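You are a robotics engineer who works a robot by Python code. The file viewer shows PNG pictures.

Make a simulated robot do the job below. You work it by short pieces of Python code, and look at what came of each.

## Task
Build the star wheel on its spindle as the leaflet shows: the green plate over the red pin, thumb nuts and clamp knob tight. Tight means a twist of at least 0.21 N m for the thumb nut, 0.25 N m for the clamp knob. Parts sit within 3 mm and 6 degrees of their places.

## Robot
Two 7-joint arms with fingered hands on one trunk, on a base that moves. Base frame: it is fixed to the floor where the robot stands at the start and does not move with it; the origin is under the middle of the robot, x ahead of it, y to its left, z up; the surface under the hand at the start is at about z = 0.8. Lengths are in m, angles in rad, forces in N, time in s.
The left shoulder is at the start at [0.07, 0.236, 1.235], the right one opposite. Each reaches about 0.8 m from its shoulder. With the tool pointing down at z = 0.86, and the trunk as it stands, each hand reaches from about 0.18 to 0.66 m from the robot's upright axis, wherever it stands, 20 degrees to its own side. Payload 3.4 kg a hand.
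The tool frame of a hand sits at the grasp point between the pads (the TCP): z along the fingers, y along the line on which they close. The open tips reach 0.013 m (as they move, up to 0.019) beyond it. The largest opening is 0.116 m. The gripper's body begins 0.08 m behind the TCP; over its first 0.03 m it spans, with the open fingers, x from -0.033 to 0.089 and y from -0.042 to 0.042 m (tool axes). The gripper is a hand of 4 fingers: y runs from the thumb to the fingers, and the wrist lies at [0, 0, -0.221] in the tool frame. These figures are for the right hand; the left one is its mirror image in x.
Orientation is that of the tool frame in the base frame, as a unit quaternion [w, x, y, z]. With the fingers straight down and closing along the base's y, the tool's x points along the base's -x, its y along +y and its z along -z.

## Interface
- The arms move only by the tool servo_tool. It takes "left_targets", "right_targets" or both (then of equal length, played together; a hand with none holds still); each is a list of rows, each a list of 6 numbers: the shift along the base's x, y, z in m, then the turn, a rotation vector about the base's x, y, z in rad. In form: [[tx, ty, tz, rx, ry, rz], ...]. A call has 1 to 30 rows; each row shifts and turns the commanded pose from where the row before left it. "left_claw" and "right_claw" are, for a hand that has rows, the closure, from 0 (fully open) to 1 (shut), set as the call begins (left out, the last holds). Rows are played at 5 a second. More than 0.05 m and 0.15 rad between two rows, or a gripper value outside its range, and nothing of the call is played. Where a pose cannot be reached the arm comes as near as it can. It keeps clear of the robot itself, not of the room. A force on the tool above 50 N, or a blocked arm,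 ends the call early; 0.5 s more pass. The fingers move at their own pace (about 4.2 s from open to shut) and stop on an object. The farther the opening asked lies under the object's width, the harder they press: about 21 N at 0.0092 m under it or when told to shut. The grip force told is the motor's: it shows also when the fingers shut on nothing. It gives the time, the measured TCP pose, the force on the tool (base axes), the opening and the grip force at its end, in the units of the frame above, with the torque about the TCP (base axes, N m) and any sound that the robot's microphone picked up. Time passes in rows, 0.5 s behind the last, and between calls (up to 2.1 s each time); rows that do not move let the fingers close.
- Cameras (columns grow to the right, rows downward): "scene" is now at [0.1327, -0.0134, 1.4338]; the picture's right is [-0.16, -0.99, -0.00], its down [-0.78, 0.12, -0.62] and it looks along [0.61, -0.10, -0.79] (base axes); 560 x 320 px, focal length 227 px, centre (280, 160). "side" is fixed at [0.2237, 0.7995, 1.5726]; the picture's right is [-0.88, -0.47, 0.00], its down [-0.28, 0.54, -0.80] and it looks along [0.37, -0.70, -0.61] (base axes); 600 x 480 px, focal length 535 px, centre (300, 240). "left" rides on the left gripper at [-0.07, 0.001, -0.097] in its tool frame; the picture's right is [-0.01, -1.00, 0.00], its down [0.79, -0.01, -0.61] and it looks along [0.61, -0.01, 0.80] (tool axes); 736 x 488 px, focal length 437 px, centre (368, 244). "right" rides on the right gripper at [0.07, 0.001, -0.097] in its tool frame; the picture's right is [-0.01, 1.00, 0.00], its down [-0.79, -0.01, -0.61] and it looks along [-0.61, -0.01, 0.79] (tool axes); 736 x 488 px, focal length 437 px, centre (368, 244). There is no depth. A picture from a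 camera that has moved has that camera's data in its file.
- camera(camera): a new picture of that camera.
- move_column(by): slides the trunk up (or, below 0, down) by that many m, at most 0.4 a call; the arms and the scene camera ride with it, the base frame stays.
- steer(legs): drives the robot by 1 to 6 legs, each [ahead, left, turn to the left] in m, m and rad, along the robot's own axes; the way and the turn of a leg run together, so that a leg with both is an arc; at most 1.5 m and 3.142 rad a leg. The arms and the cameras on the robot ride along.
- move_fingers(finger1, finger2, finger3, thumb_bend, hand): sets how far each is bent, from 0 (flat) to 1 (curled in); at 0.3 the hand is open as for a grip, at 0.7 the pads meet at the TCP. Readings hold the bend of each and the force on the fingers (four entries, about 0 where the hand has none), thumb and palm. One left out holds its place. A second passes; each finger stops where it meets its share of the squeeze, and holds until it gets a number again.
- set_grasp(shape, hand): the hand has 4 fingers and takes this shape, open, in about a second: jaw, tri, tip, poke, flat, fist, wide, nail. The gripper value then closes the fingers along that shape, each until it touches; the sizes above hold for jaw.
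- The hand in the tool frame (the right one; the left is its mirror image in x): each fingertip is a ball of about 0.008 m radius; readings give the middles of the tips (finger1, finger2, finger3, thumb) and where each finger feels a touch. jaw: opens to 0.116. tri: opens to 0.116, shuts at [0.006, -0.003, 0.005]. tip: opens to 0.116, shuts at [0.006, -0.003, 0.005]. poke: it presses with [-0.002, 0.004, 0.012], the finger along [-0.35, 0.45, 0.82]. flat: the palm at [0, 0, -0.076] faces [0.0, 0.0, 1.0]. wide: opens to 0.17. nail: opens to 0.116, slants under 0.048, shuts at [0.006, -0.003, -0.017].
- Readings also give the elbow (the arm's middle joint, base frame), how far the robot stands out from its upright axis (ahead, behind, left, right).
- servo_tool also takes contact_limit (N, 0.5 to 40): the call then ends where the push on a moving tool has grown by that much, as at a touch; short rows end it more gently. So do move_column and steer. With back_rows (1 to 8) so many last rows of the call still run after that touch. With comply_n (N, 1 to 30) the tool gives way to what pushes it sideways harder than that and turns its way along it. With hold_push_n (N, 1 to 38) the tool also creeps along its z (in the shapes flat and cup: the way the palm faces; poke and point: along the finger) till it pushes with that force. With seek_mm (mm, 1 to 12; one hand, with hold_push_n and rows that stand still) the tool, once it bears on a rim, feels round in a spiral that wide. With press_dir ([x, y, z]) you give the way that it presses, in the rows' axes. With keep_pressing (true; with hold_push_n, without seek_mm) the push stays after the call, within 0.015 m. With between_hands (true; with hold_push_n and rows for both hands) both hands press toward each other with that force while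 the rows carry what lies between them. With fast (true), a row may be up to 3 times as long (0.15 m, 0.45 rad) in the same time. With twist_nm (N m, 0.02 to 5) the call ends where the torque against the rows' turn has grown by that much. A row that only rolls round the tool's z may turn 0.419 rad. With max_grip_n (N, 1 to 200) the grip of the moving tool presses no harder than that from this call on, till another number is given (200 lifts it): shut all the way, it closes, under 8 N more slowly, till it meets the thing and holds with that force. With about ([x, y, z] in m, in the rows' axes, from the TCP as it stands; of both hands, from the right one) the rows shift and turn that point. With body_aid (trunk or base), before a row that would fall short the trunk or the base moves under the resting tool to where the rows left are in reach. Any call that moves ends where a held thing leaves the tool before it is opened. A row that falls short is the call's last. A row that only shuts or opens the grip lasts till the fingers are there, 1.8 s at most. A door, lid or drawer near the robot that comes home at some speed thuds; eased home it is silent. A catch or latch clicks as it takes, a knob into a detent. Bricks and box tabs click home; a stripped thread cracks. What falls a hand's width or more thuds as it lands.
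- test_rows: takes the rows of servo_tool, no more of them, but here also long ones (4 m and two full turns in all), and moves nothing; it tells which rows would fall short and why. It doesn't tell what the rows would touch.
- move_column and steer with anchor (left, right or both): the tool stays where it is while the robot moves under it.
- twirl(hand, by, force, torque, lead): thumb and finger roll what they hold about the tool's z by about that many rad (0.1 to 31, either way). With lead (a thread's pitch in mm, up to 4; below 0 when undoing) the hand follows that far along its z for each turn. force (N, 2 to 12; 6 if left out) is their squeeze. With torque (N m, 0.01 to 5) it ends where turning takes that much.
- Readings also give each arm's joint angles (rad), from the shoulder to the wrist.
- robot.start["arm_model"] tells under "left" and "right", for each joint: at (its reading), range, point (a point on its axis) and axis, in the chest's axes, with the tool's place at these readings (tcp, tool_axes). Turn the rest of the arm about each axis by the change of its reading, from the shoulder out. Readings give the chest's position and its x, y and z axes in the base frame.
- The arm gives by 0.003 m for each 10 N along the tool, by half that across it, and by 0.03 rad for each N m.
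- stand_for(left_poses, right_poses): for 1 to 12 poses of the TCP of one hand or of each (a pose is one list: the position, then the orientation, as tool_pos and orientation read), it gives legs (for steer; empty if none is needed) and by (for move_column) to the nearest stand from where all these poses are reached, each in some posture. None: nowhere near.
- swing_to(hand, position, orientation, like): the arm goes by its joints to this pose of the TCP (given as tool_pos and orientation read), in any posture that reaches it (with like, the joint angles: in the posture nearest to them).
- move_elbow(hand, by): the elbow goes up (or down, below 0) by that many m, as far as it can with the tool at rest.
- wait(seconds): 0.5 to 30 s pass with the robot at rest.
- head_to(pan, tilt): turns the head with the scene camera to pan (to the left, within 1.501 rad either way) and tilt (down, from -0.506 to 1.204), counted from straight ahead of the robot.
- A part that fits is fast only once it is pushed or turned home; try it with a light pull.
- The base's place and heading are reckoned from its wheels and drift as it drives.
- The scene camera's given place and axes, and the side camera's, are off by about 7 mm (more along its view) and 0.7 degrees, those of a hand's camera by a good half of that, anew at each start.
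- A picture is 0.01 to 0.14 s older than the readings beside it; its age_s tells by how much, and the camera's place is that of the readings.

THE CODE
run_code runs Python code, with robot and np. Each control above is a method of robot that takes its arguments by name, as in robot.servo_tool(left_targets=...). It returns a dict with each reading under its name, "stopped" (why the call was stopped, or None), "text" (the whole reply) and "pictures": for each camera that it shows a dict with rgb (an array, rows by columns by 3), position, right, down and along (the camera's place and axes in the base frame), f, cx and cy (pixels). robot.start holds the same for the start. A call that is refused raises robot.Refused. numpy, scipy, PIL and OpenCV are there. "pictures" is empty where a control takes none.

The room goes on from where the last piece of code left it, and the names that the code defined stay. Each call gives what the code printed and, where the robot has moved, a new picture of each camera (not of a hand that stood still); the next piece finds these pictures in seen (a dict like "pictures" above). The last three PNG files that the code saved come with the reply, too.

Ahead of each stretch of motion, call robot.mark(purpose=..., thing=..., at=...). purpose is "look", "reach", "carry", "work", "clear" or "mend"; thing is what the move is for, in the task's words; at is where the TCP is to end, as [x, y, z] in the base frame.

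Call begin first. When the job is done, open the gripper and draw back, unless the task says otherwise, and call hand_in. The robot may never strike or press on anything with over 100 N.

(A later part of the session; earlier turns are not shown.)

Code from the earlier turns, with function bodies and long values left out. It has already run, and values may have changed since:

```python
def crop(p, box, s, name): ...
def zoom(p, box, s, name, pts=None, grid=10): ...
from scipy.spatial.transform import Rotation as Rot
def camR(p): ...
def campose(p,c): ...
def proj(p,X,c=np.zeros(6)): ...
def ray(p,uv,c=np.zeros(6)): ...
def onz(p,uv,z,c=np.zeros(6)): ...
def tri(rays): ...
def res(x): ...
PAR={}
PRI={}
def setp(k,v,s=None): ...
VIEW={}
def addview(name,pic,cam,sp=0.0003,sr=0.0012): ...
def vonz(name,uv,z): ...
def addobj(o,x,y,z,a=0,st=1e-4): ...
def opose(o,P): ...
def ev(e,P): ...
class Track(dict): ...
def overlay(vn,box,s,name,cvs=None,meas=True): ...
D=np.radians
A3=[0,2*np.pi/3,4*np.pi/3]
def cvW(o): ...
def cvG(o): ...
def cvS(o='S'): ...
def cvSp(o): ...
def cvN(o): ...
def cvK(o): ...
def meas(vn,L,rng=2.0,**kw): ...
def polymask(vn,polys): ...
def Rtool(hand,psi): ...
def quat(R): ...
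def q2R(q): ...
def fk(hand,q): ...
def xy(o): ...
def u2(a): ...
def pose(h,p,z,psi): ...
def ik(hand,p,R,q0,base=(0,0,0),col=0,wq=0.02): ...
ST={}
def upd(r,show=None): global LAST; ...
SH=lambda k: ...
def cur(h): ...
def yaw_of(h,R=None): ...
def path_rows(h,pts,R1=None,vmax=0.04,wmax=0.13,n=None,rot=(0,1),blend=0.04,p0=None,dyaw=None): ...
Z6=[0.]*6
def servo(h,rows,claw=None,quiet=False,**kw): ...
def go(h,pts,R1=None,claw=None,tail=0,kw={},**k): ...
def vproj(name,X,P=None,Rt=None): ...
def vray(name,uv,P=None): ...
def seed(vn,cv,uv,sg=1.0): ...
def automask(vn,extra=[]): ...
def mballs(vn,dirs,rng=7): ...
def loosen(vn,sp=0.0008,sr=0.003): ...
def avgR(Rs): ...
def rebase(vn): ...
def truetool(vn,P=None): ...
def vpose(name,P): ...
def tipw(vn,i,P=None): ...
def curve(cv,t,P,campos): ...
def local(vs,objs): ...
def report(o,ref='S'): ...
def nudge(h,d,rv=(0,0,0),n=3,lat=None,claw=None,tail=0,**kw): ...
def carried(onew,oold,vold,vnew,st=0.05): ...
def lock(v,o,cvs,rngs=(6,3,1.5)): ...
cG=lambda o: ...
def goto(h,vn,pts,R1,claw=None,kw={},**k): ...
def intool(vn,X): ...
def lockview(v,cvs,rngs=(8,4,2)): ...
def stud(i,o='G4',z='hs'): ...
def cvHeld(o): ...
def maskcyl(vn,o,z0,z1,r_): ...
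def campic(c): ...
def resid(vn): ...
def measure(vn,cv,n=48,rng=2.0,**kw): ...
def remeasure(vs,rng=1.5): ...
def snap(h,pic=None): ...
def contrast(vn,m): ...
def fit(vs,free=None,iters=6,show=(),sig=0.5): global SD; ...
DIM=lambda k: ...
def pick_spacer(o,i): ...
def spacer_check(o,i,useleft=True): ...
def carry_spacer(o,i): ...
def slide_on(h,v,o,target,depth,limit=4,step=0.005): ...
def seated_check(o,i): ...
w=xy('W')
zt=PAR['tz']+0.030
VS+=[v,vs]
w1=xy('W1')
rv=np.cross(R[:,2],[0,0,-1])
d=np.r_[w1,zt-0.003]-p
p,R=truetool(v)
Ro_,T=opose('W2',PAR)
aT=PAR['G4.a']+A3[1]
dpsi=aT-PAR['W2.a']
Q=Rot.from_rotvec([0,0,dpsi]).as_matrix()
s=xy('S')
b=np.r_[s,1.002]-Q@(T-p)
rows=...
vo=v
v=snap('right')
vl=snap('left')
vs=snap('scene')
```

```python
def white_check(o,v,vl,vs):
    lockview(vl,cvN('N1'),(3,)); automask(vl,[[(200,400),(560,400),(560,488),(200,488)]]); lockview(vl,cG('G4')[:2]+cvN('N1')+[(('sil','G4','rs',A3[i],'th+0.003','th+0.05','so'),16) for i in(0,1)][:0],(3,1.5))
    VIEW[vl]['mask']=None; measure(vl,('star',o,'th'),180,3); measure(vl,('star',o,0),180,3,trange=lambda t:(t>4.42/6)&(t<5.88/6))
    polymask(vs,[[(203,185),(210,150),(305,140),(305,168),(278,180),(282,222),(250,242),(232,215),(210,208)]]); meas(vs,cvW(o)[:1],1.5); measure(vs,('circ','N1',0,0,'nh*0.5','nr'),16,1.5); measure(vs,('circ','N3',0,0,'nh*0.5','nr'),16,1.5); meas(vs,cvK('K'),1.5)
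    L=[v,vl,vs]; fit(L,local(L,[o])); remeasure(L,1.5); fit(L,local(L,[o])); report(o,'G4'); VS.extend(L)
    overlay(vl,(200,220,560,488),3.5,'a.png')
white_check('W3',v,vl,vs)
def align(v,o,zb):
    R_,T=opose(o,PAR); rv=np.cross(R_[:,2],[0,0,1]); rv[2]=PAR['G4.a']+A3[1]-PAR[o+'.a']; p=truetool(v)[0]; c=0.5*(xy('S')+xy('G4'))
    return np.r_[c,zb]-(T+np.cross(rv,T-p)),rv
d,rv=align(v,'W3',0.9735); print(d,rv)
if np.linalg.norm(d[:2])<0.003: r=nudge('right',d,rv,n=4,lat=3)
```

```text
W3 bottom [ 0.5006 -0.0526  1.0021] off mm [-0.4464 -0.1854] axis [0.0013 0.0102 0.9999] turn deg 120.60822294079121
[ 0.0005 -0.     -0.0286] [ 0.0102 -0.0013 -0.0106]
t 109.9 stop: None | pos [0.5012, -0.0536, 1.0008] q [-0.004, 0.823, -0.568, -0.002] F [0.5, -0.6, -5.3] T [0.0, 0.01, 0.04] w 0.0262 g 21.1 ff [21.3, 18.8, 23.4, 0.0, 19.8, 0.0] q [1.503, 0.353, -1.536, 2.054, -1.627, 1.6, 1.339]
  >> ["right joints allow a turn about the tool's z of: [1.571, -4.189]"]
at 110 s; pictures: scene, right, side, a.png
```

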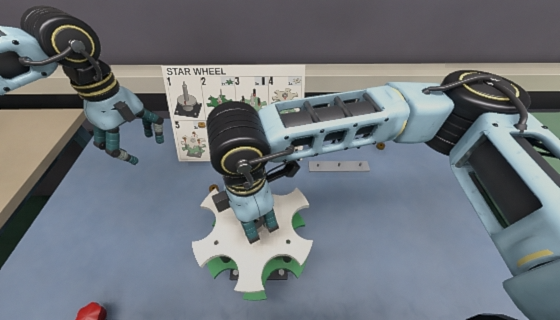

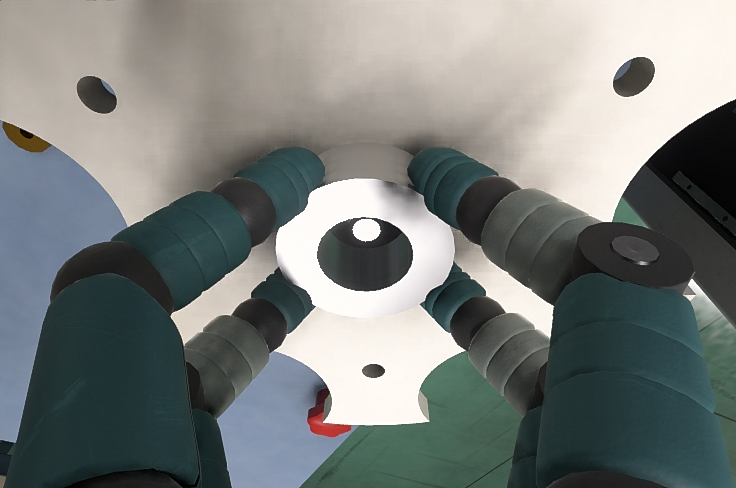

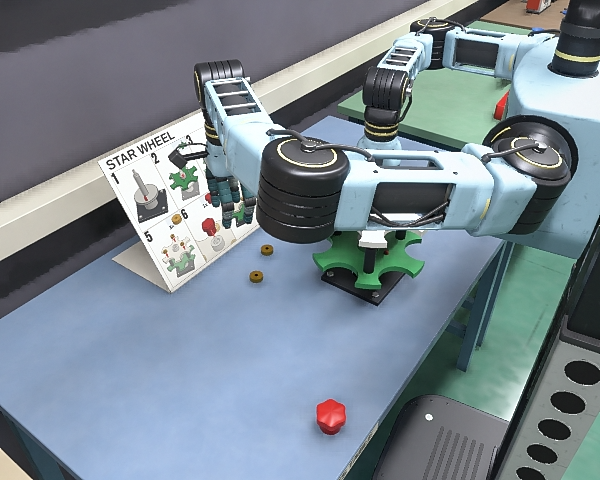

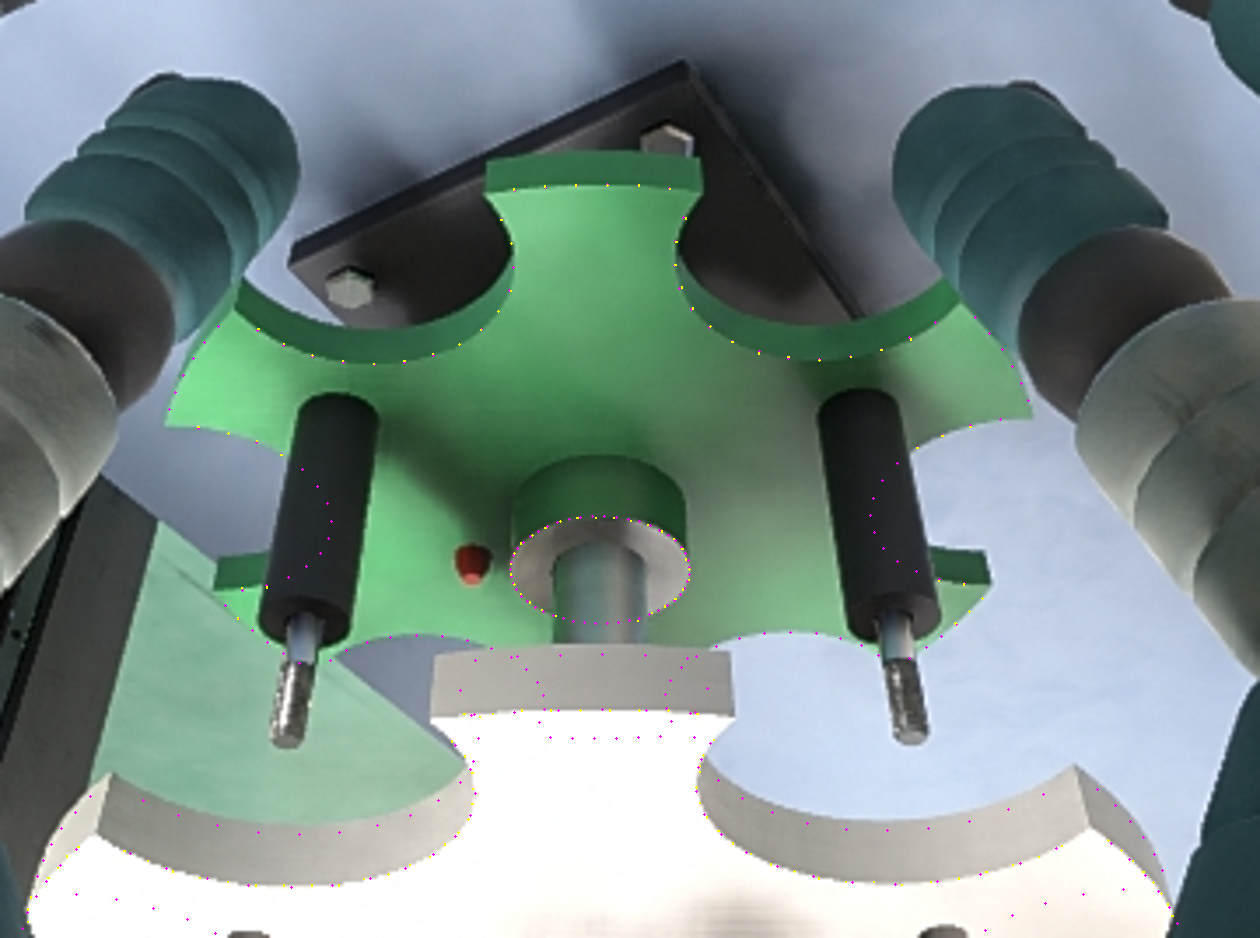

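```python
setp('th',0.0118,0.001); dth=0.0018
for o in['G1','G2','G3','G4','W2','W3']: PAR[o+'.z']-=dth
PAR['hs']+=dth; PRI['hs']=(0.1,0.003); PAR['tz']-=dth
for k in['hf','hsh','htip','bh','rk','nh','kh']: PAR[k]+=dth; PRI[k]=(PAR[k],0.003)
V=VIEW['left_v3']; measure('left_v3',('back','G',0,0,0,'rb'),n=16,rng=4,trange=lambda t:abs(t-.5)<.3); measure('left_v3',('back','G','rpin',np.pi,0,'rph'),n=16,rng=3)
measure(vl,('star','W3',0),180,2.5,trange=lambda t:(t>4.42/6)&(t<5.88/6))
vo=v; v=snap('right'); carried('W4','W3',vo,v); automask(v,[[(345,210),(388,210),(388,246),(345,246)]]); lock(v,'W4',cvW('W4'),(4,1.5)); VIEW[v]['mask']=None; measure(v,('circ','S',0,0,'htip','rtop'),24,5)
vl=snap('left'); vs=snap('scene')
def white_check(o,v,vl,vs,ycut=375):
    automask(vl,[[(200,ycut),(560,ycut),(560,488),(200,488)]]); lockview(vl,cG('G4')[:2]+cvN('N1'),(3,1.5))
    VIEW[vl]['mask']=None; measure(vl,('star',o,'th'),180,3); measure(vl,('star',o,0),180,3,trange=lambda t:(t>4.42/6)&(t<5.88/6))
    for a in(A3[0],A3[2]): measure(vl,('circ',o,'rs',a,'th','rsh'),16,2)
    for a in A3[:2]: measure(vl,('sil','G4','rs',a,'hs-0.024','hs-0.011','rst'),16,2)
    polymask(vs,[[(203,185),(210,150),(305,140),(305,178),(278,190),(282,228),(250,247),(232,220),(210,212)]]); meas(vs,cvW(o)[:1],1.5); measure(vs,('circ','N3',0,0,'nh*0.5','nr'),16,1.5); meas(vs,cvK('K'),1.5)
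    L=[v,vl,vs]; fit(L,local(L,[o])); remeasure(L,1.5); fit(L,local(L,[o])); report(o,'G4'); VS.extend(L)
    overlay(vl,(200,220,560,488),3.5,'a.png')
white_check('W4',v,vl,vs)
fit(VS,iters=4,show=DIM); report('W4','G4'); report('G4'); print(stud(0),PAR['tz']+PAR['hf'],PAR['tz']+PAR['hsh'])
for i in range(3): print((curve(('pt','W4','rs',A3[(i+2)%3],0),[0],PAR,None)[0]-stud(i))*1000)
print(align(v,'W4',0.9715))
```

```text
W4 bottom [ 0.5012 -0.0521  0.9726] off mm [0.1185 0.3861] axis [0.0088 0.0053 0.9999] turn deg 120.13658921465162
edges 8361 median px 0.169
Rc=0.1120(0.0)  Ro=0.1200(0.0)  ba=-0.0031(3.3)  bh=0.0096(0.2)  bw=0.0702(0.1)  f0a=-0.0024(1.2)  f0x=0.0011(0.6)  f0y=0.0007(0.7)  hf=0.0694(0.5)  hh=0.0200(0.0)  hpin=0.0191(0.6)  hs=0.1005(0.1)  hsh=0.1693(0.3)  htip=0.1913(0.3)  kh=0.0339(0.3)  kl=0.0015(0.1)  kr=0.0238(0.1)  left0=-0.0004(0.2)  left1=0.0009(0.2)  left2=0.0049(0.3)  left3=-0.0016(0.5)  left4=-0.0018(0.6)  left5=0.0005(0.6)  leftb=0.4507(46.1)  leftf=0.0003(0.6)  leftk=0.0000(0.4)  nh=0.0119(0.1)  ni=0.0043(0.0)  nr=0.0145(0.0)  rb=0.0129(0.0)  rball=0.0078(0.0)  rh=0.0240(0.0)  right0=0.0001(0.2)  right1=-0.0041(0.2)  right2=-0.0006(0.3)  right3=0.0047(0.5)  right4=-0.0008(0.6)  right5=0.0035(0.6)  rightb=0.4034(38.1)  rightf=0.0013(0.5)  rightk=-0.0000(0.4)  rk=0.0071(0.2)  rp=0.0369(0.0)  rph=0.0057(0.0)  rpin=0.0420(0.0)  rpn=0.0049(0.1)  rptop=0.0026(0.0)  rs=0.0780(0.0)  rsh=0.0049(0.0)  rsho=0.0100(0.1)  rsp=0.0125(0.0)  rst=0.0040(0.0)  rstop=0.0030(0.0)  rtip=0.0049(0.0)  rtop=0.0040(0.0)  scene0=0.0083(0.5)  scene1=0.0002(0.6)  scene2=0.0157(0.6)  scene3=0.0047(1.4)  scene4=-0.0090(1.2)  scene5=-0.0050(1.2)  sceneb=0.6408(50.3)  scenef=-0.0006(0.6)  scenek=-0.0001(0.4)  sh=0.0600(0.0)  si=0.0046(0.0)  side0=0.0045(1.4)  side1=0.0003(0.9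)  side2=-0.0008(1.0)  side3=-0.0024(0.7)  side4=0.0051(1.1)  side5=-0.0041(1.0)  sideb=0.3422(66.8)  sidef=-0.0000(0.7)  sidek=-0.0000(0.5)  so=0.0110(0.0)  th=0.0118(0.1)  tz=0.8015(0.3)
W4 bottom [ 0.5013 -0.052   0.9726] off mm [0.0968 0.5545] axis [0.0085 0.0055 0.9999] turn deg 120.1299142281213
G4 bottom [ 0.5012 -0.0525  0.8704] off mm [-0.23   -0.1471] axis [0.0011 0.0006 1.    ] turn deg -0.2448399713605039
[ 0.5785 -0.0634  0.9709] 0.8709194407243515 0.9707961592024237
[0.0077 0.6666 1.0816]
[-0.1789  0.4263  1.4677]
[0.1282 0.3862 2.2532]
(array([-0.0002, -0.0006, -0.0011]), array([ 0.0055, -0.0085, -0.0023]))
at 110 s; pictures: a.png
```

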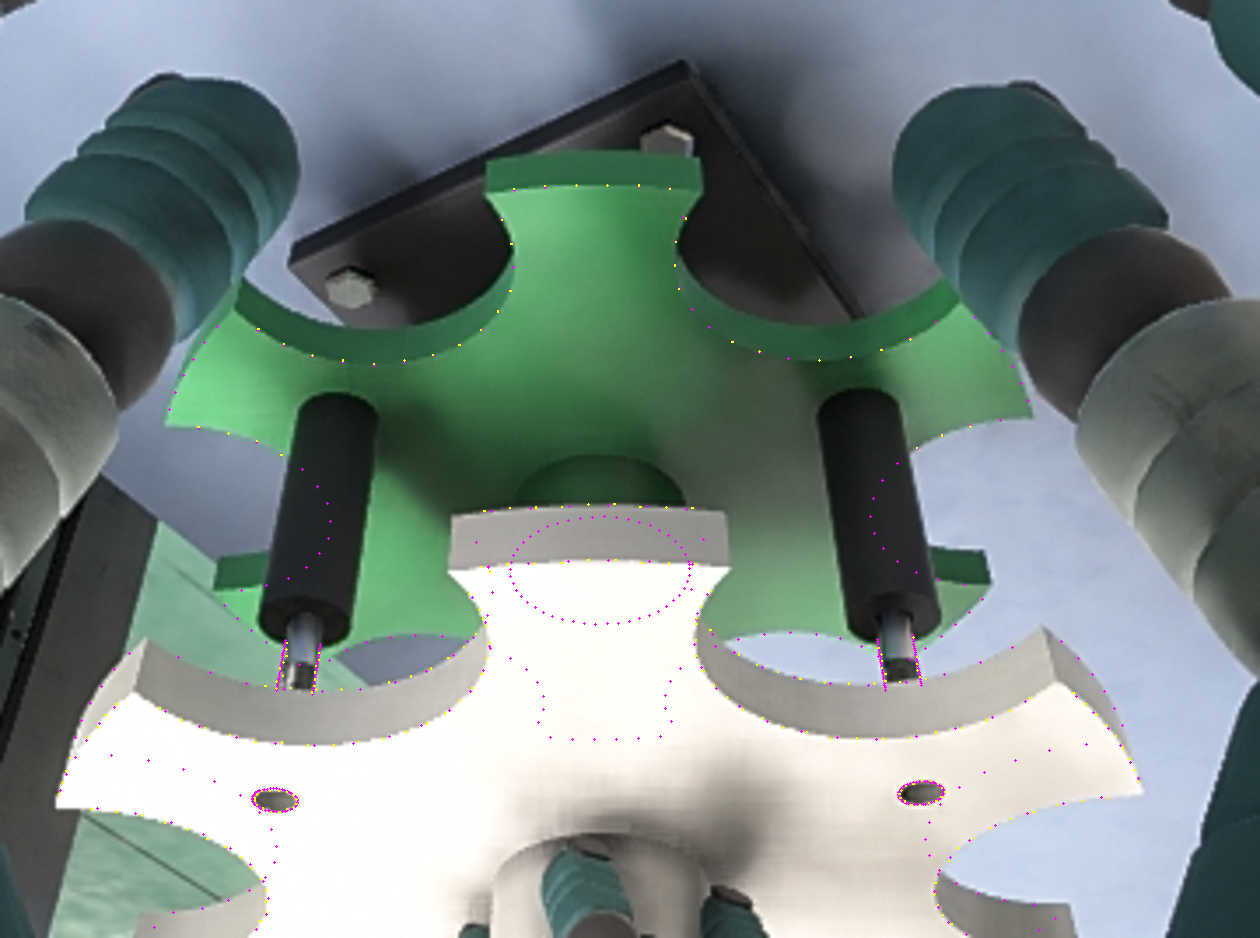

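```python
setp('th',0.012,0.00005); setp('nh',0.012,0.00005)
rows=[[-0.0001,-0.0005,0,0.004,-0.006,-0.002],[0,0,-0.0015,0,0,0],[0,0,-0.002,0,0,0],[0,0,-0.003,0,0,0]]+[[0,0,-0.0042,0,0,0]]*5+[[0,0,-0.002,0,0,0],[0,0,-0.0015,0,0,0]]
r=servo('right',rows,contact_limit=6)
```

```text
t 112.7 stop: None | pos [0.5013, -0.0527, 0.9704] q [-0.009, 0.821, -0.571, -0.001] F [-1.0, -0.5, -1.4] T [0.0, -0.05, -0.03] w 0.0258 g 20.5 ff [21.4, 18.7, 24.2, 0.0, 19.3, 0.0] q [1.456, 0.361, -1.595, 2.056, -1.71, 1.548, 1.346]
  >> ["right joints allow a turn about the tool's z of: [1.745, -4.189]"]
at 113 s; pictures: scene, right, side
```

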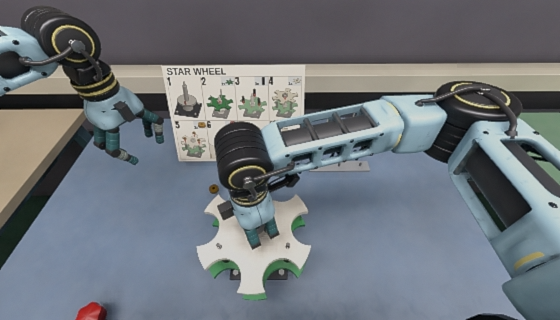

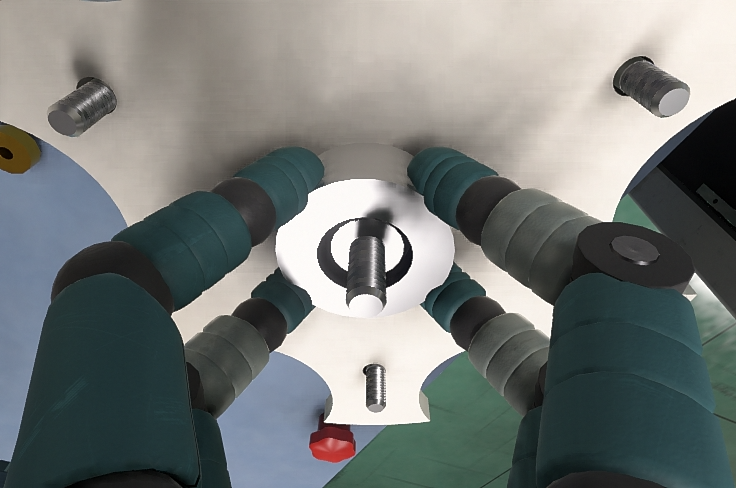

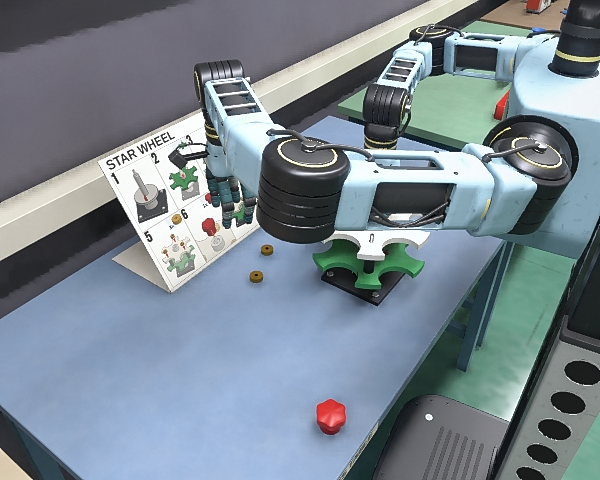

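```python
vo=v; v=snap('right'); carried('W5','W4',vo,v); automask(v,[[(343,215),(390,215),(390,322),(343,322)]]); lock(v,'W5',cvW('W5')[:3],(4,1.5)); VIEW[v]['mask']=None
measure(v,('circ','S',0,0,'htip','rtop'),24,3,trange=None)
for a in A3: measure(v,('circ','G4','rs',a,'hs','rstop'),20,4); measure(v,('sil','G4','rs',a,'hs-0.014','hs-0.002','rst'),12,4)
VS.append(v); fit([v],local([v],['W5'])); remeasure([v],2); fit(VS,iters=3); report('W5','G4'); print('spacer tops',PAR['G4.z']+0.072)
robot.mark(purpose='clear',thing='white plate',at=[0.66,-0.34,1.06])
r=servo('right',[Z6]*2,0.58)
n1=xy('N1'); psiN=D(35); a=n1-0.019*u2(psiN); RN=Rtool('left',psiN)
robot.mark(purpose='reach',thing='thumb nut',at=[a[0],a[1],0.815])
r=upd(robot.set_grasp(shape='tip',hand='left')); print(ST['left_fingertips'],ST['left_bend'])
p,R=cur('right'); rr=path_rows('right',[[p[0],p[1],1.06],[0.66,-0.34,1.06]],Rtool('right',D(-62)),blend=0.04,rot=(0.2,1))
rl=path_rows('left',[[*a,0.95],[*a,0.86]],RN,n=len(rr),rot=(0,0.8)); print(len(rr))
r=servo('left',rl,0.64,right_targets=rr); print(ST['left_fingertips'])
```

```text
W5 bottom [ 0.502  -0.0524  0.9421] off mm [0.7992 0.124 ] axis [-0.0005 -0.0003  1.    ] turn deg 119.95361022889581
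spacer tops 0.94232702809782
t 114.1 stop: None | pos [0.5012, -0.0528, 0.9699] q [-0.01, 0.82, -0.572, -0.002] F [0.8, -0.5, 0.3] T [0.04, -0.02, 0.01] w 0.0499 g 0.1 ff [0.1, 0.0, 0.1, 0.0, 0.1, 0.1] q [1.454, 0.361, -1.595, 2.056, -1.71, 1.546, 1.344]
  >> ['left_mean force: [0.05, 0.15, 0.11]', 'right_mean force: [-0.21, 0.03, 0.06]', "right joints allow a turn about the tool's z of: [1.745, -4.189]"]
[[-0.0184, 0.0641, 0.005], [0.0194, 0.0647, 0.0053], [0.0189, -0.0646, 0.0046], [-0.0187, -0.0659, 0.0053]] [0.31, 0.31, 0.31, 0.3]
14
t 119.3 stop: None | pos [0.6881, 0.0591, 0.8611] q [0.0, -0.3, 0.954, 0.001] F [0.6, -0.4, 0.1] T [0.03, -0.01, 0.0] w 0.0411 g 0.0 ff [0.0, 0.0, 0.1, 0.0, 0.0, 0.1] q [1.426, 0.456, -1.827, 1.375, -1.646, 1.234, -0.012]
  >> ["left joints allow a turn about the tool's z of: [2.967, -2.967]", "right joints allow a turn about the tool's z of: [2.793, -3.142]"]
[[-0.0195, 0.0293, 0.0049], [0.0192, 0.0289, 0.0051], [0.0186, -0.0292, 0.0047], [-0.0186, -0.0284, 0.0055]]
at 119 s; pictures: scene, right, left, side
```

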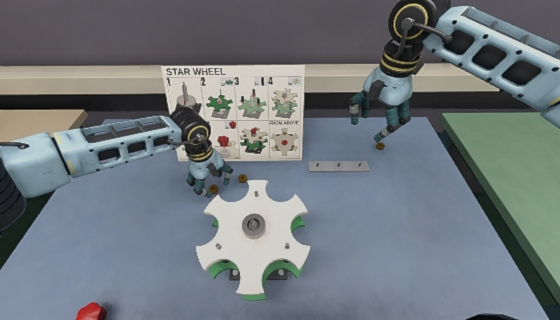

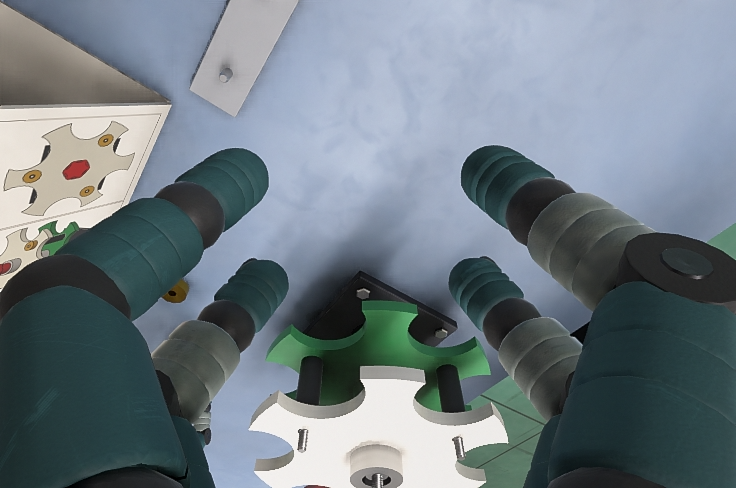

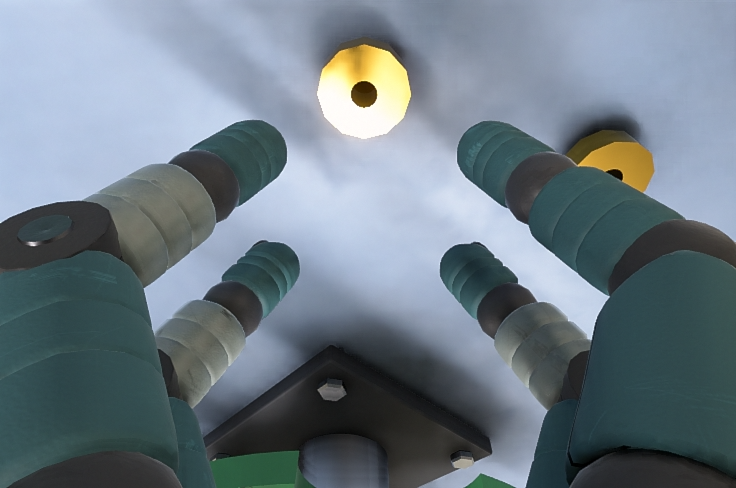

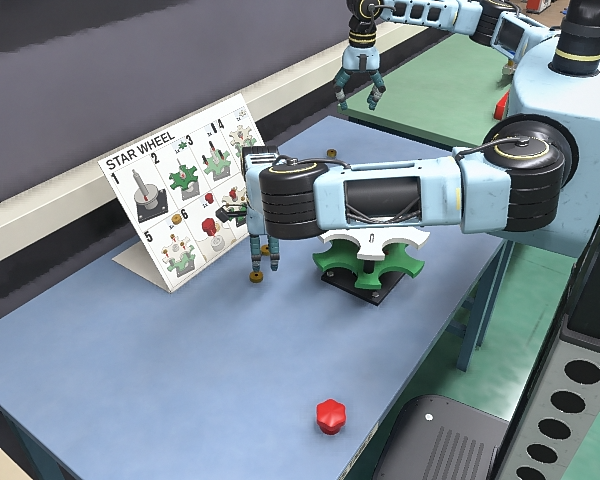

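```python
_curve1=curve
def curve(cv,t,P,campos):
    if cv[0]=='poly':
        R,T=opose(cv[1],P); t=np.asarray(t,float); z=ev(cv[2],P); k=np.floor(t*12); u=((t*12-k)*2-1)*np.tan(np.pi/12)*0.85; b=k*np.pi/6; w=P['nf']
        return np.stack([w*(np.cos(b)-u*np.sin(b)),w*(np.sin(b)+u*np.cos(b)),z+0*t],1)@R.T+T
    return _curve1(cv,t,P,campos)
setp('nf',0.0145,0.0003)
def cvNut(o): return [(('poly',o,'nh'),60),(('circ',o,0,0,'nh','ni'),20)]
def nut_fit(v,o,rng0=9,hole=True):
    if hole:
        for g_ in(rng0,4): measure(v,('circ',o,0,0,'nh','ni'),20,g_); fit([v],lambda k:k in(o+'.x',o+'.y'),iters=4)
    best=[]
    for a in np.arange(0,30,2.):
        PAR[o+'.a']=D(a); measure(v,('poly',o,'nh'),72,4); m=VIEW[v]['meas'][('poly',o,'nh')]; e=((vproj(v,curve(('poly',o,'nh'),m['t'],PAR,None))-m['q'])*m['N']).sum(1)
        A=np.c_[m['N'],np.ones(len(e))]; e=e-A@np.linalg.lstsq(A,e,rcond=None)[0]; best.append((np.median(abs(e)),a))
    setp(o+'.a',D(min(best)[1]),0.3); lock(v,o,cvNut(o)[:2 if hole else 1],(4,1.5))
def nut_base(v,o,rng=2):
    cam=vpose(v,PAR)[1]; R_,T=opose(o,PAR); d=R_.T@(cam-T); an=np.arctan2(d[1],d[0])
    measure(v,('poly',o,0),72,rng,trange=lambda t:np.cos(np.floor(t*12)*np.pi/6-an)>0.6)
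v=snap('left',seen['left']); nut_fit(v,'N1'); nut_base(v,'N1'); measure(v,('sq','S','bh','bw','ba'),64,2,trange=lambda t:t<0.5); mballs(v,{0:-35,1:-50,2:230,3:215})
vr=snap('right',seen['right']); addobj('W6',*xy('S'),0.9423,PAR['W5.a'],st=0.02); lockview(vr,[(('star','G4','th'),0)][:0]+cvW('W6')[:2],(3,1.5)); measure(vr,('star','G4','th'),120,2,trange=lambda t:(t>4/6)|(t<0.06))
VS+=[v,vr]; fit(VS,iters=3); report('W6','G4'); print(xy('N1'),np.degrees(PAR['N1.a']),PAR['nf'],PAR['ni'],PAR['tz'],truetool(v)[0])
overlay(v,(290,20,440,160),7,'a.png')
def flat_yaw(o,want,step=30): return PAR[o+'.a']+D(step)*np.round((want-PAR[o+'.a'])/D(step))
psiN=flat_yaw('N1',D(30)); RN=Rtool('left',psiN); a=xy('N1')-0.019*u2(psiN); print(np.degrees(psiN))
r=goto('left',v,[[*a,0.835],[*a,PAR['tz']+0.0133]],RN,vmax=0.014,rot=(0,0.7))
```

```text
W6 bottom [ 0.5023 -0.053   0.9428] off mm [ 1.1944 -0.5927] axis [-0.0014  0.0013  1.    ] turn deg 119.9907624706184
[0.7032 0.0713] 18.981759663167185 0.01465701756809805 0.004440075174283903 0.8015205501684857 [0.6888 0.0586 0.861 ]
18.981759663167185
t 120.8 stop: None | pos [0.684, 0.064, 0.8137] q [-0.004, -0.166, 0.986, 0.002] F [0.1, 0.9, 0.8] T [-0.03, -0.01, -0.01] w 0.0411 g 0.2 ff [0.0, 0.0, 0.1, 0.0, 0.4, 0.0] q [1.344, 0.428, -1.859, 1.299, -1.677, 1.154, -0.318]
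  >> ["left joints allow a turn about the tool's z of: [2.618, -3.316]"]
at 121 s; pictures: scene, left, side, a.png
```

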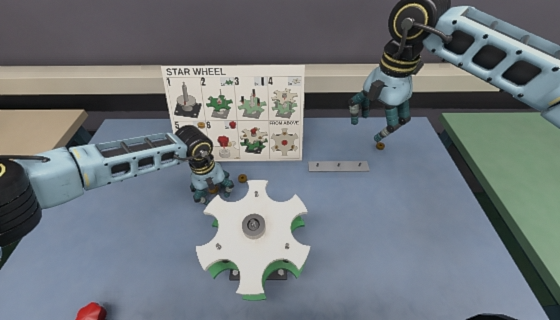

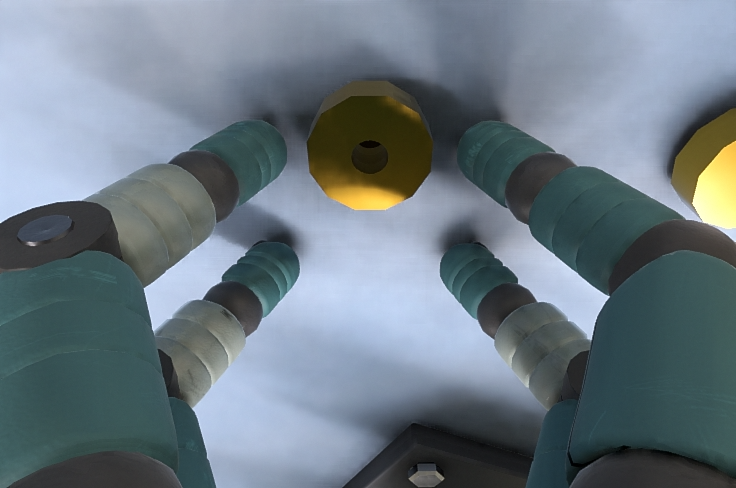

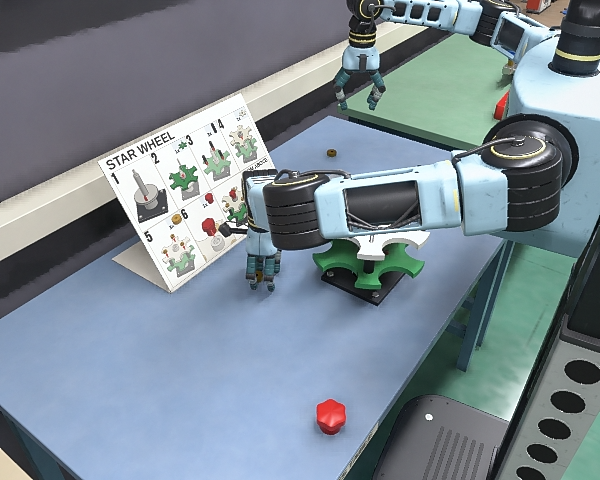

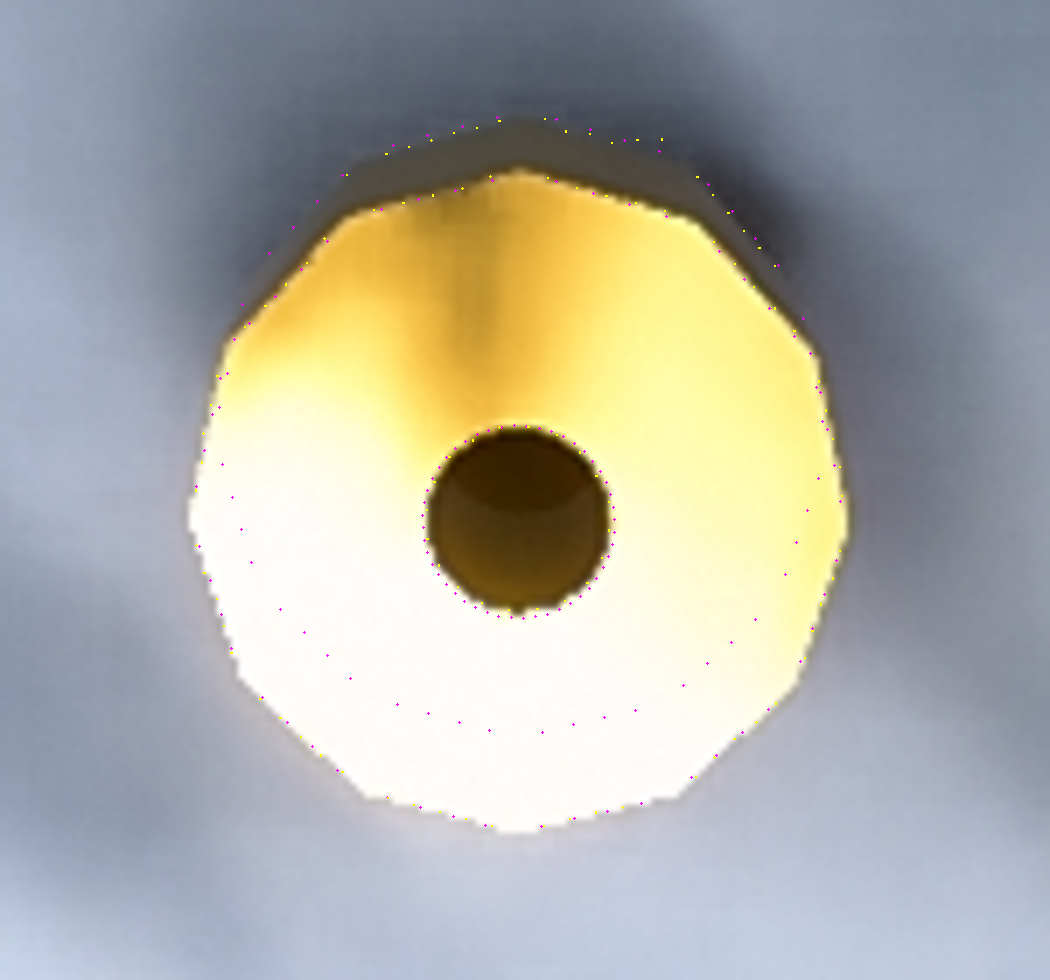

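```python
setp('nf',0.01449,0.00005)
v=snap('left',seen['left']); lockview(v,cvNut('N1')[:1],(7,4,1.5)); nut_base(v,'N1'); VS.append(v); fit(VS,iters=3)
e=intool(v,np.r_[xy('N1'),PAR['tz']+0.008]); print(e,truetool(v)[0],truetool(v)[1][:,2],PAR['tz'])
d=truetool(v)[1]@np.array([e[0]+0.019,e[1],0]); assert np.linalg.norm(d)<0.004
r=servo('left',[[d[0],d[1],0.0004,0,0,0]]+[Z6]*7,1.0,max_grip_n=10); print(ST['left_fingertips'],ST.get('left_touch'))
v=snap('left'); addobj('N1a',*xy('N1'),PAR['tz'],PAR['N1.a'],st=0.05); lock(v,'N1a',cvNut('N1a'),(6,3,1.5)); nut_base(v,'N1a'); fit([v],local([],['N1a'])); R_,T=opose('N1a',PAR); print(T,intool(v,T),R_[:,2]); overlay(v,(200,40,540,330),4,'a.png')
```

```text
[-0.0203  0.0004  0.0038] [0.6841 0.0643 0.8136] [-0.0073  0.0028 -1.    ] 0.8016332034149712
t 123.0 stop: None | pos [0.6851, 0.0657, 0.8151] q [-0.004, -0.166, 0.986, 0.001] F [0.3, -0.1, 0.4] T [0.0, 0.02, 0.0] w 0.0141 g 10.5 ff [8.3, 0.0, 0.0, 0.0, 8.3, 0.1] q [1.344, 0.431, -1.859, 1.299, -1.677, 1.154, -0.318]
  >> ['left_mean force: [-0.06, -0.08, 0.24]', 'right_mean force: [0.0, 0.25, 0.08]', "left joints allow a turn about the tool's z of: [2.618, -3.316]"]
[[-0.0184, 0.0207, 0.004], [0.0195, 0.0054, 0.0038], [0.0191, -0.0058, 0.0032], [-0.0187, -0.0169, 0.0038]] [[-0.0183, 0.0163, 0.0038], None, None, [-0.0191, -0.0123, 0.0042]]
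[0.7029 0.0731 0.8023] [-0.0191  0.0017  0.0126] [0.0021 0.0206 0.9998]
at 123 s; pictures: scene, left, side, a.png
```

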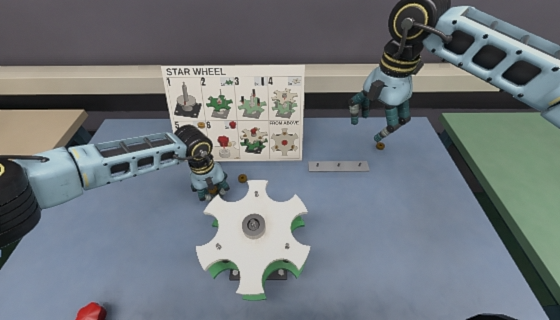

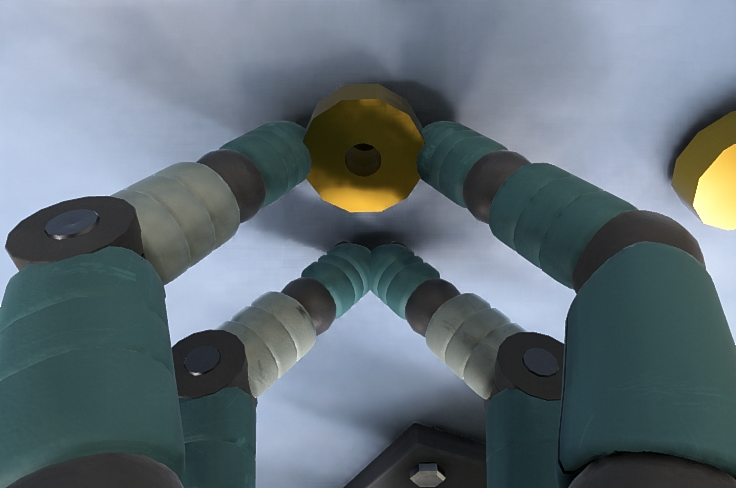

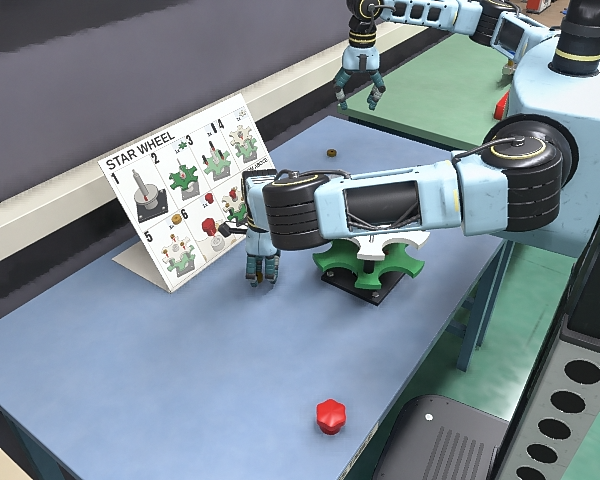

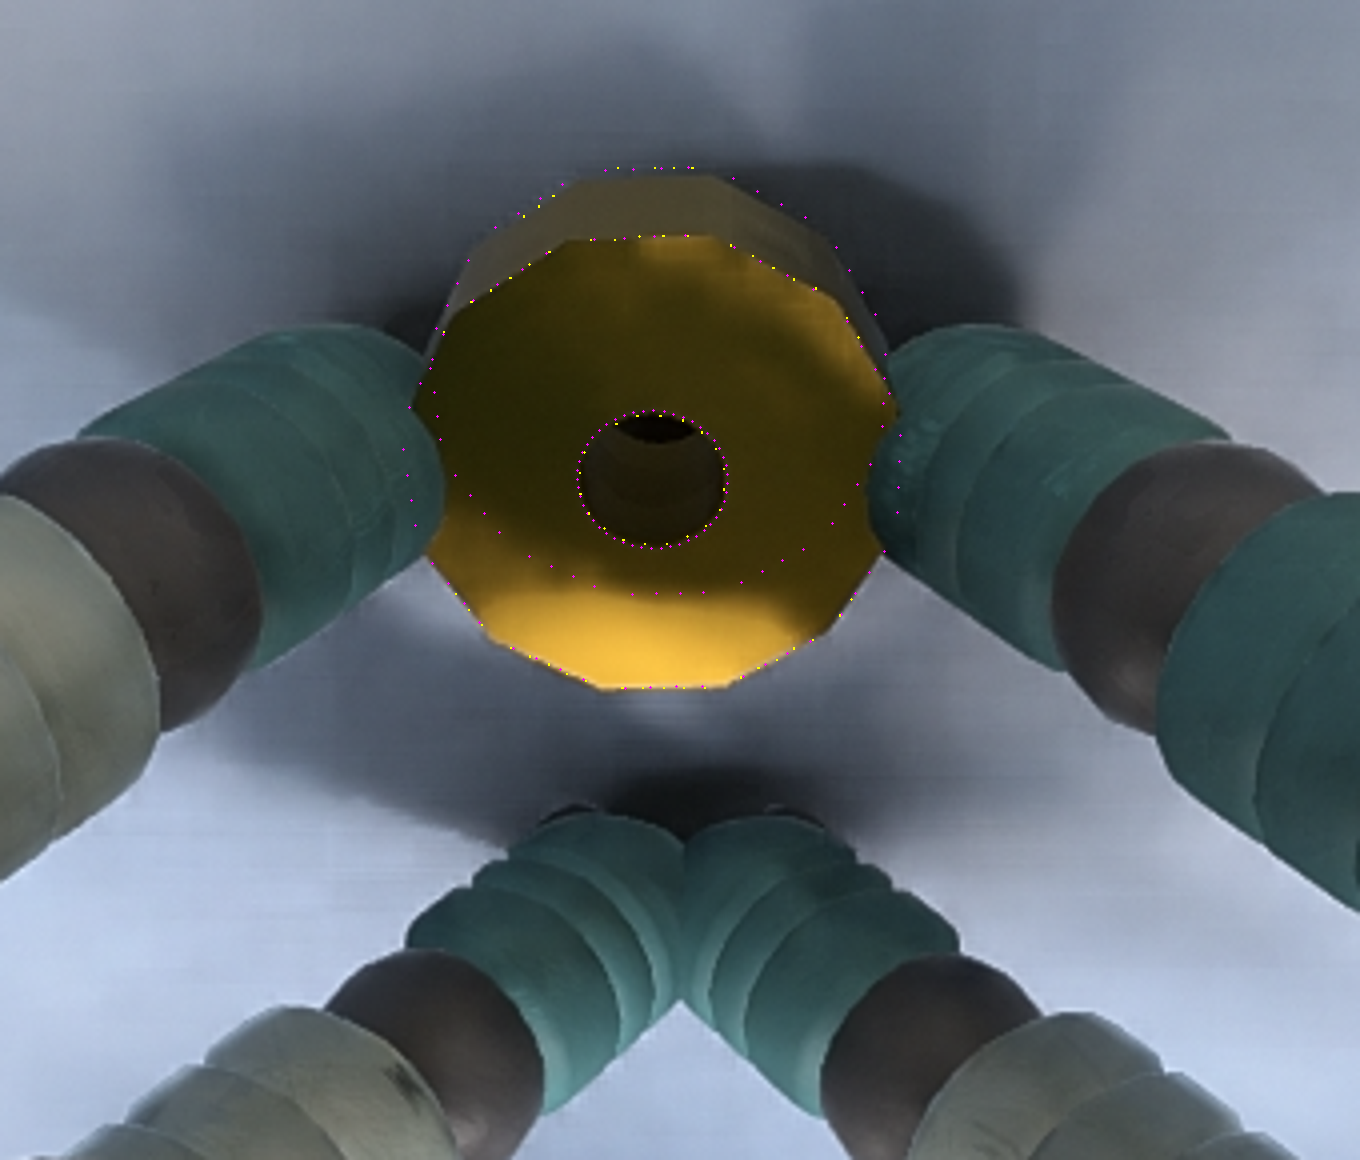

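```python
e=intool(v,T); p,R=truetool(v); st=stud(1); b=st-RN@e
robot.mark(purpose='carry',thing='thumb nut',at=[b[0],b[1],b[2]])
r=goto('left',v,[[p[0],p[1],1.015],[b[0],b[1],1.015],[b[0],b[1],b[2]+0.004]],RN,vmax=0.035,blend=[0.07,0.025])
def nut_check(h,o,oprev,vprev,i,W='W6'):
    v=snap(h); carried(o,oprev,vprev,v,st=0.03); lock(v,o,cvNut(o),(6,3,1.5)); nut_base(v,o,3); fit([v],local([],[o]))
    maskcyl(v,o,0,0.012,0.0165); lockview(v,cvW(W)[:2]+[(('circ','G4','rs',A3[j],'hs','rstop'),16) for j in range(3) if j!=i]+[(('circ','S',0,0,'htip','rtop'),16)],(6,3,1.5)); fit([v],local([v],[o]))
    R_,T=opose(o,PAR); print('nut foot vs stud tip mm',(T-stud(i))*1000,'axis',R_[:,2],'in tool',intool(v,T),truetool(v)[0],VIEW[v]['tool'][0]); overlay(v,(0,0,736,400),2,'a.png'); return v
v=nut_check('left','N1b','N1a',v,1)
```

```text
t 127.0 stop: None | pos [0.453, 0.0133, 0.9899] q [0.002, -0.166, 0.986, -0.004] F [-0.4, 0.9, -0.2] T [-0.03, 0.02, 0.03] w 0.0143 g 9.8 ff [9.2, 0.0, 0.0, 0.0, 9.3, 0.1] q [1.717, 0.625, -1.761, 2.398, -1.574, 1.408, 0.524]
  >> ["left joints allow a turn about the tool's z of: [3.491, -2.443]"]
nut foot vs stud tip mm [-1.894   0.8395  4.8327] axis [0.0233 0.0314 0.9992] in tool [-0.0182  0.002   0.0137] [0.4535 0.0131 0.9897] [0.4539 0.0135 0.9898]
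at 127 s; pictures: scene, left, side, a.png
```

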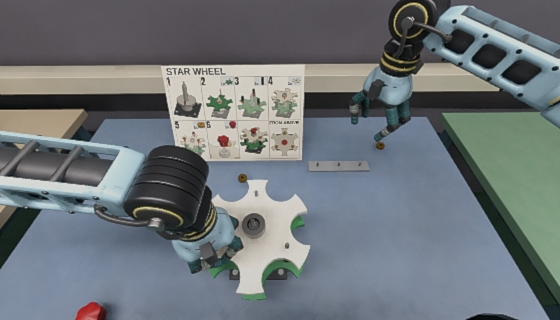

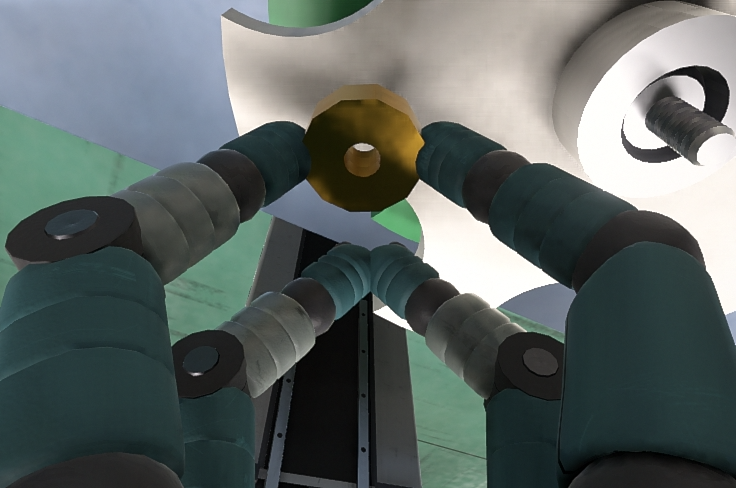

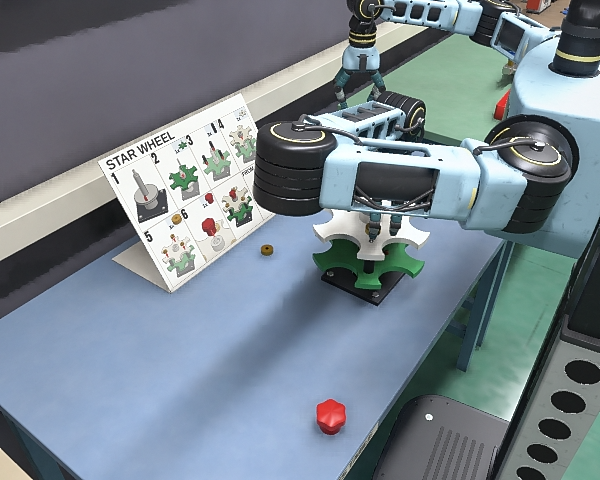

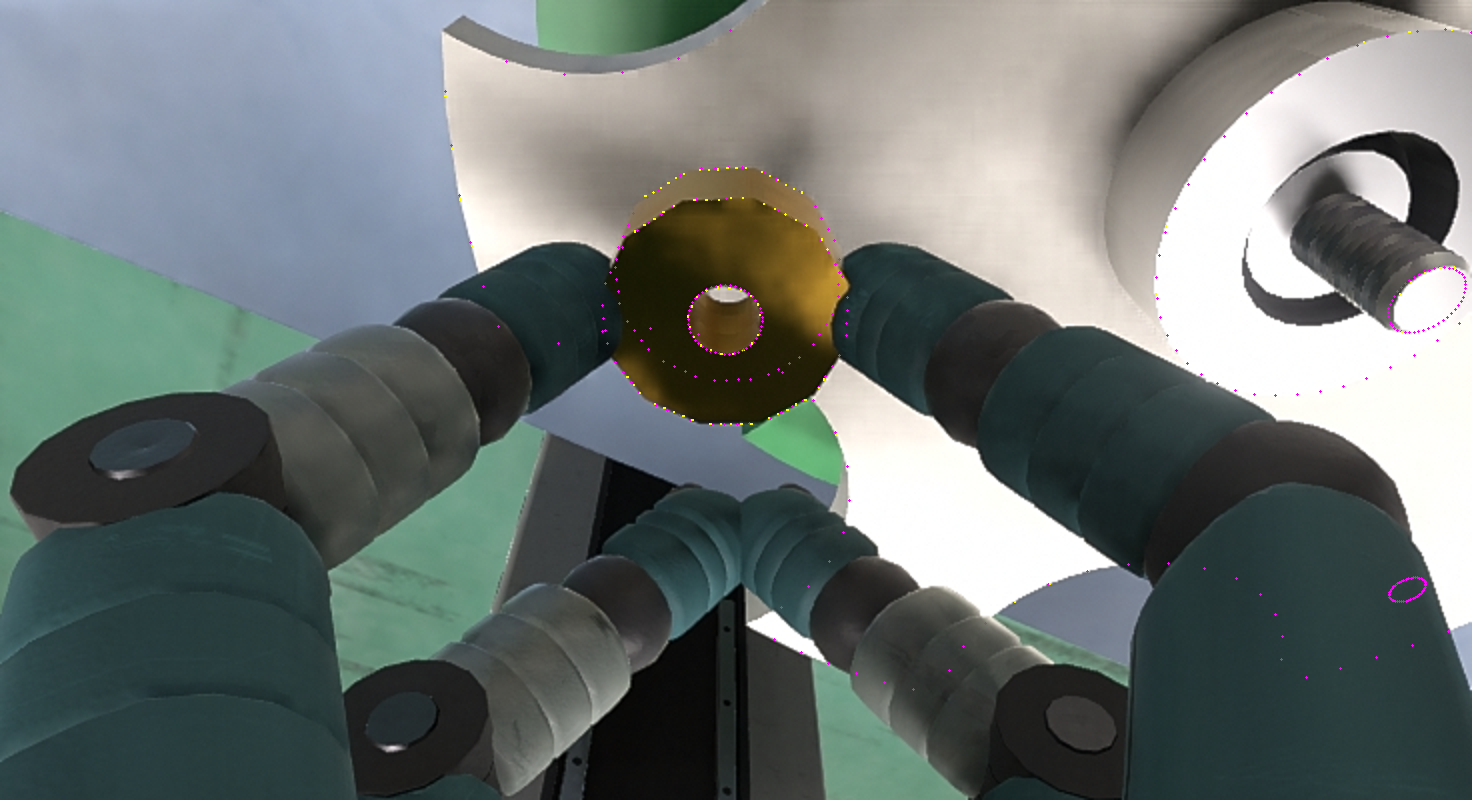

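```python
PRI['W6.x']=(PAR['S.x'],0.0003); PRI['W6.y']=(PAR['S.y'],0.0003); PRI['W6.z']=(0.9423,0.0002); PRI['W6.rx']=(0,0.001); PRI['W6.ry']=(0,0.001)
def cvWd(o): return [(('star',o,'th'),360),(('circ',o,0,0,'th+hh','rh'),64),(('circ',o,0,0,'th+hh','rb'),48),(('front',o,0,0,'th','rh'),24)]
lockview(v,cvWd('W6')+[(('circ','S',0,0,'htip','rtop'),24)],(4,2.5)); VS.append(v); fit(VS,iters=4); remeasure([v],2); fit(VS,iters=3); report('W6','G4')
R_,T=opose('N1b',PAR); print((T-stud(1))*1000,R_[:,2],intool(v,T),truetool(v)[1][:,2]); resid(v)
overlay(v,(200,0,736,330),2.8,'a.png')
vd=snap('side'); overlay(vd,(350,215,395,255),20,'b.png',cvs=[('poly','N1b',0),('poly','N1b','nh'),('sil','G4','rs',A3[1],'hs-0.016','hs','rst')])
vr=snap('right'); overlay(vr,(240,350,520,488),5,'c.png',cvs=[('poly','N1b',0),('star','W6','th')])
```

```text
W6 bottom [ 0.5019 -0.0524  0.9424] off mm [ 0.846  -0.0269] axis [-0.0003  0.0002  1.    ] turn deg 119.94728036543985
[-2.2466  1.2966  4.7651] [0.022  0.0319 0.9992] [-0.0182  0.002   0.0138] [ 0.004  -0.0053 -1.    ]
   ('poly', 'N1b') () 38 mean 0.12 med abs 0.2
   ('circ', 'N1b') ('nh', 'ni') 20 mean 0.06 med abs 0.25
   ('poly', 'N1b') () 18 mean 0.11 med abs 0.21
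   ('star', 'W6') () 42 mean -0.07 med abs 0.22
   ('circ', 'W6') ('th+hh', 'rh') 23 mean -0.23 med abs 0.25
   ('circ', 'S') ('htip', 'rtop') 13 mean -0.13 med abs 0.21
   ('circ', 'W6') ('th+hh', 'rb') 43 mean 0.16 med abs 0.24
   ('front', 'W6') ('th', 'rh') 20 mean 0.14 med abs 0.24
at 127 s; pictures: a.png, b.png, c.png
```

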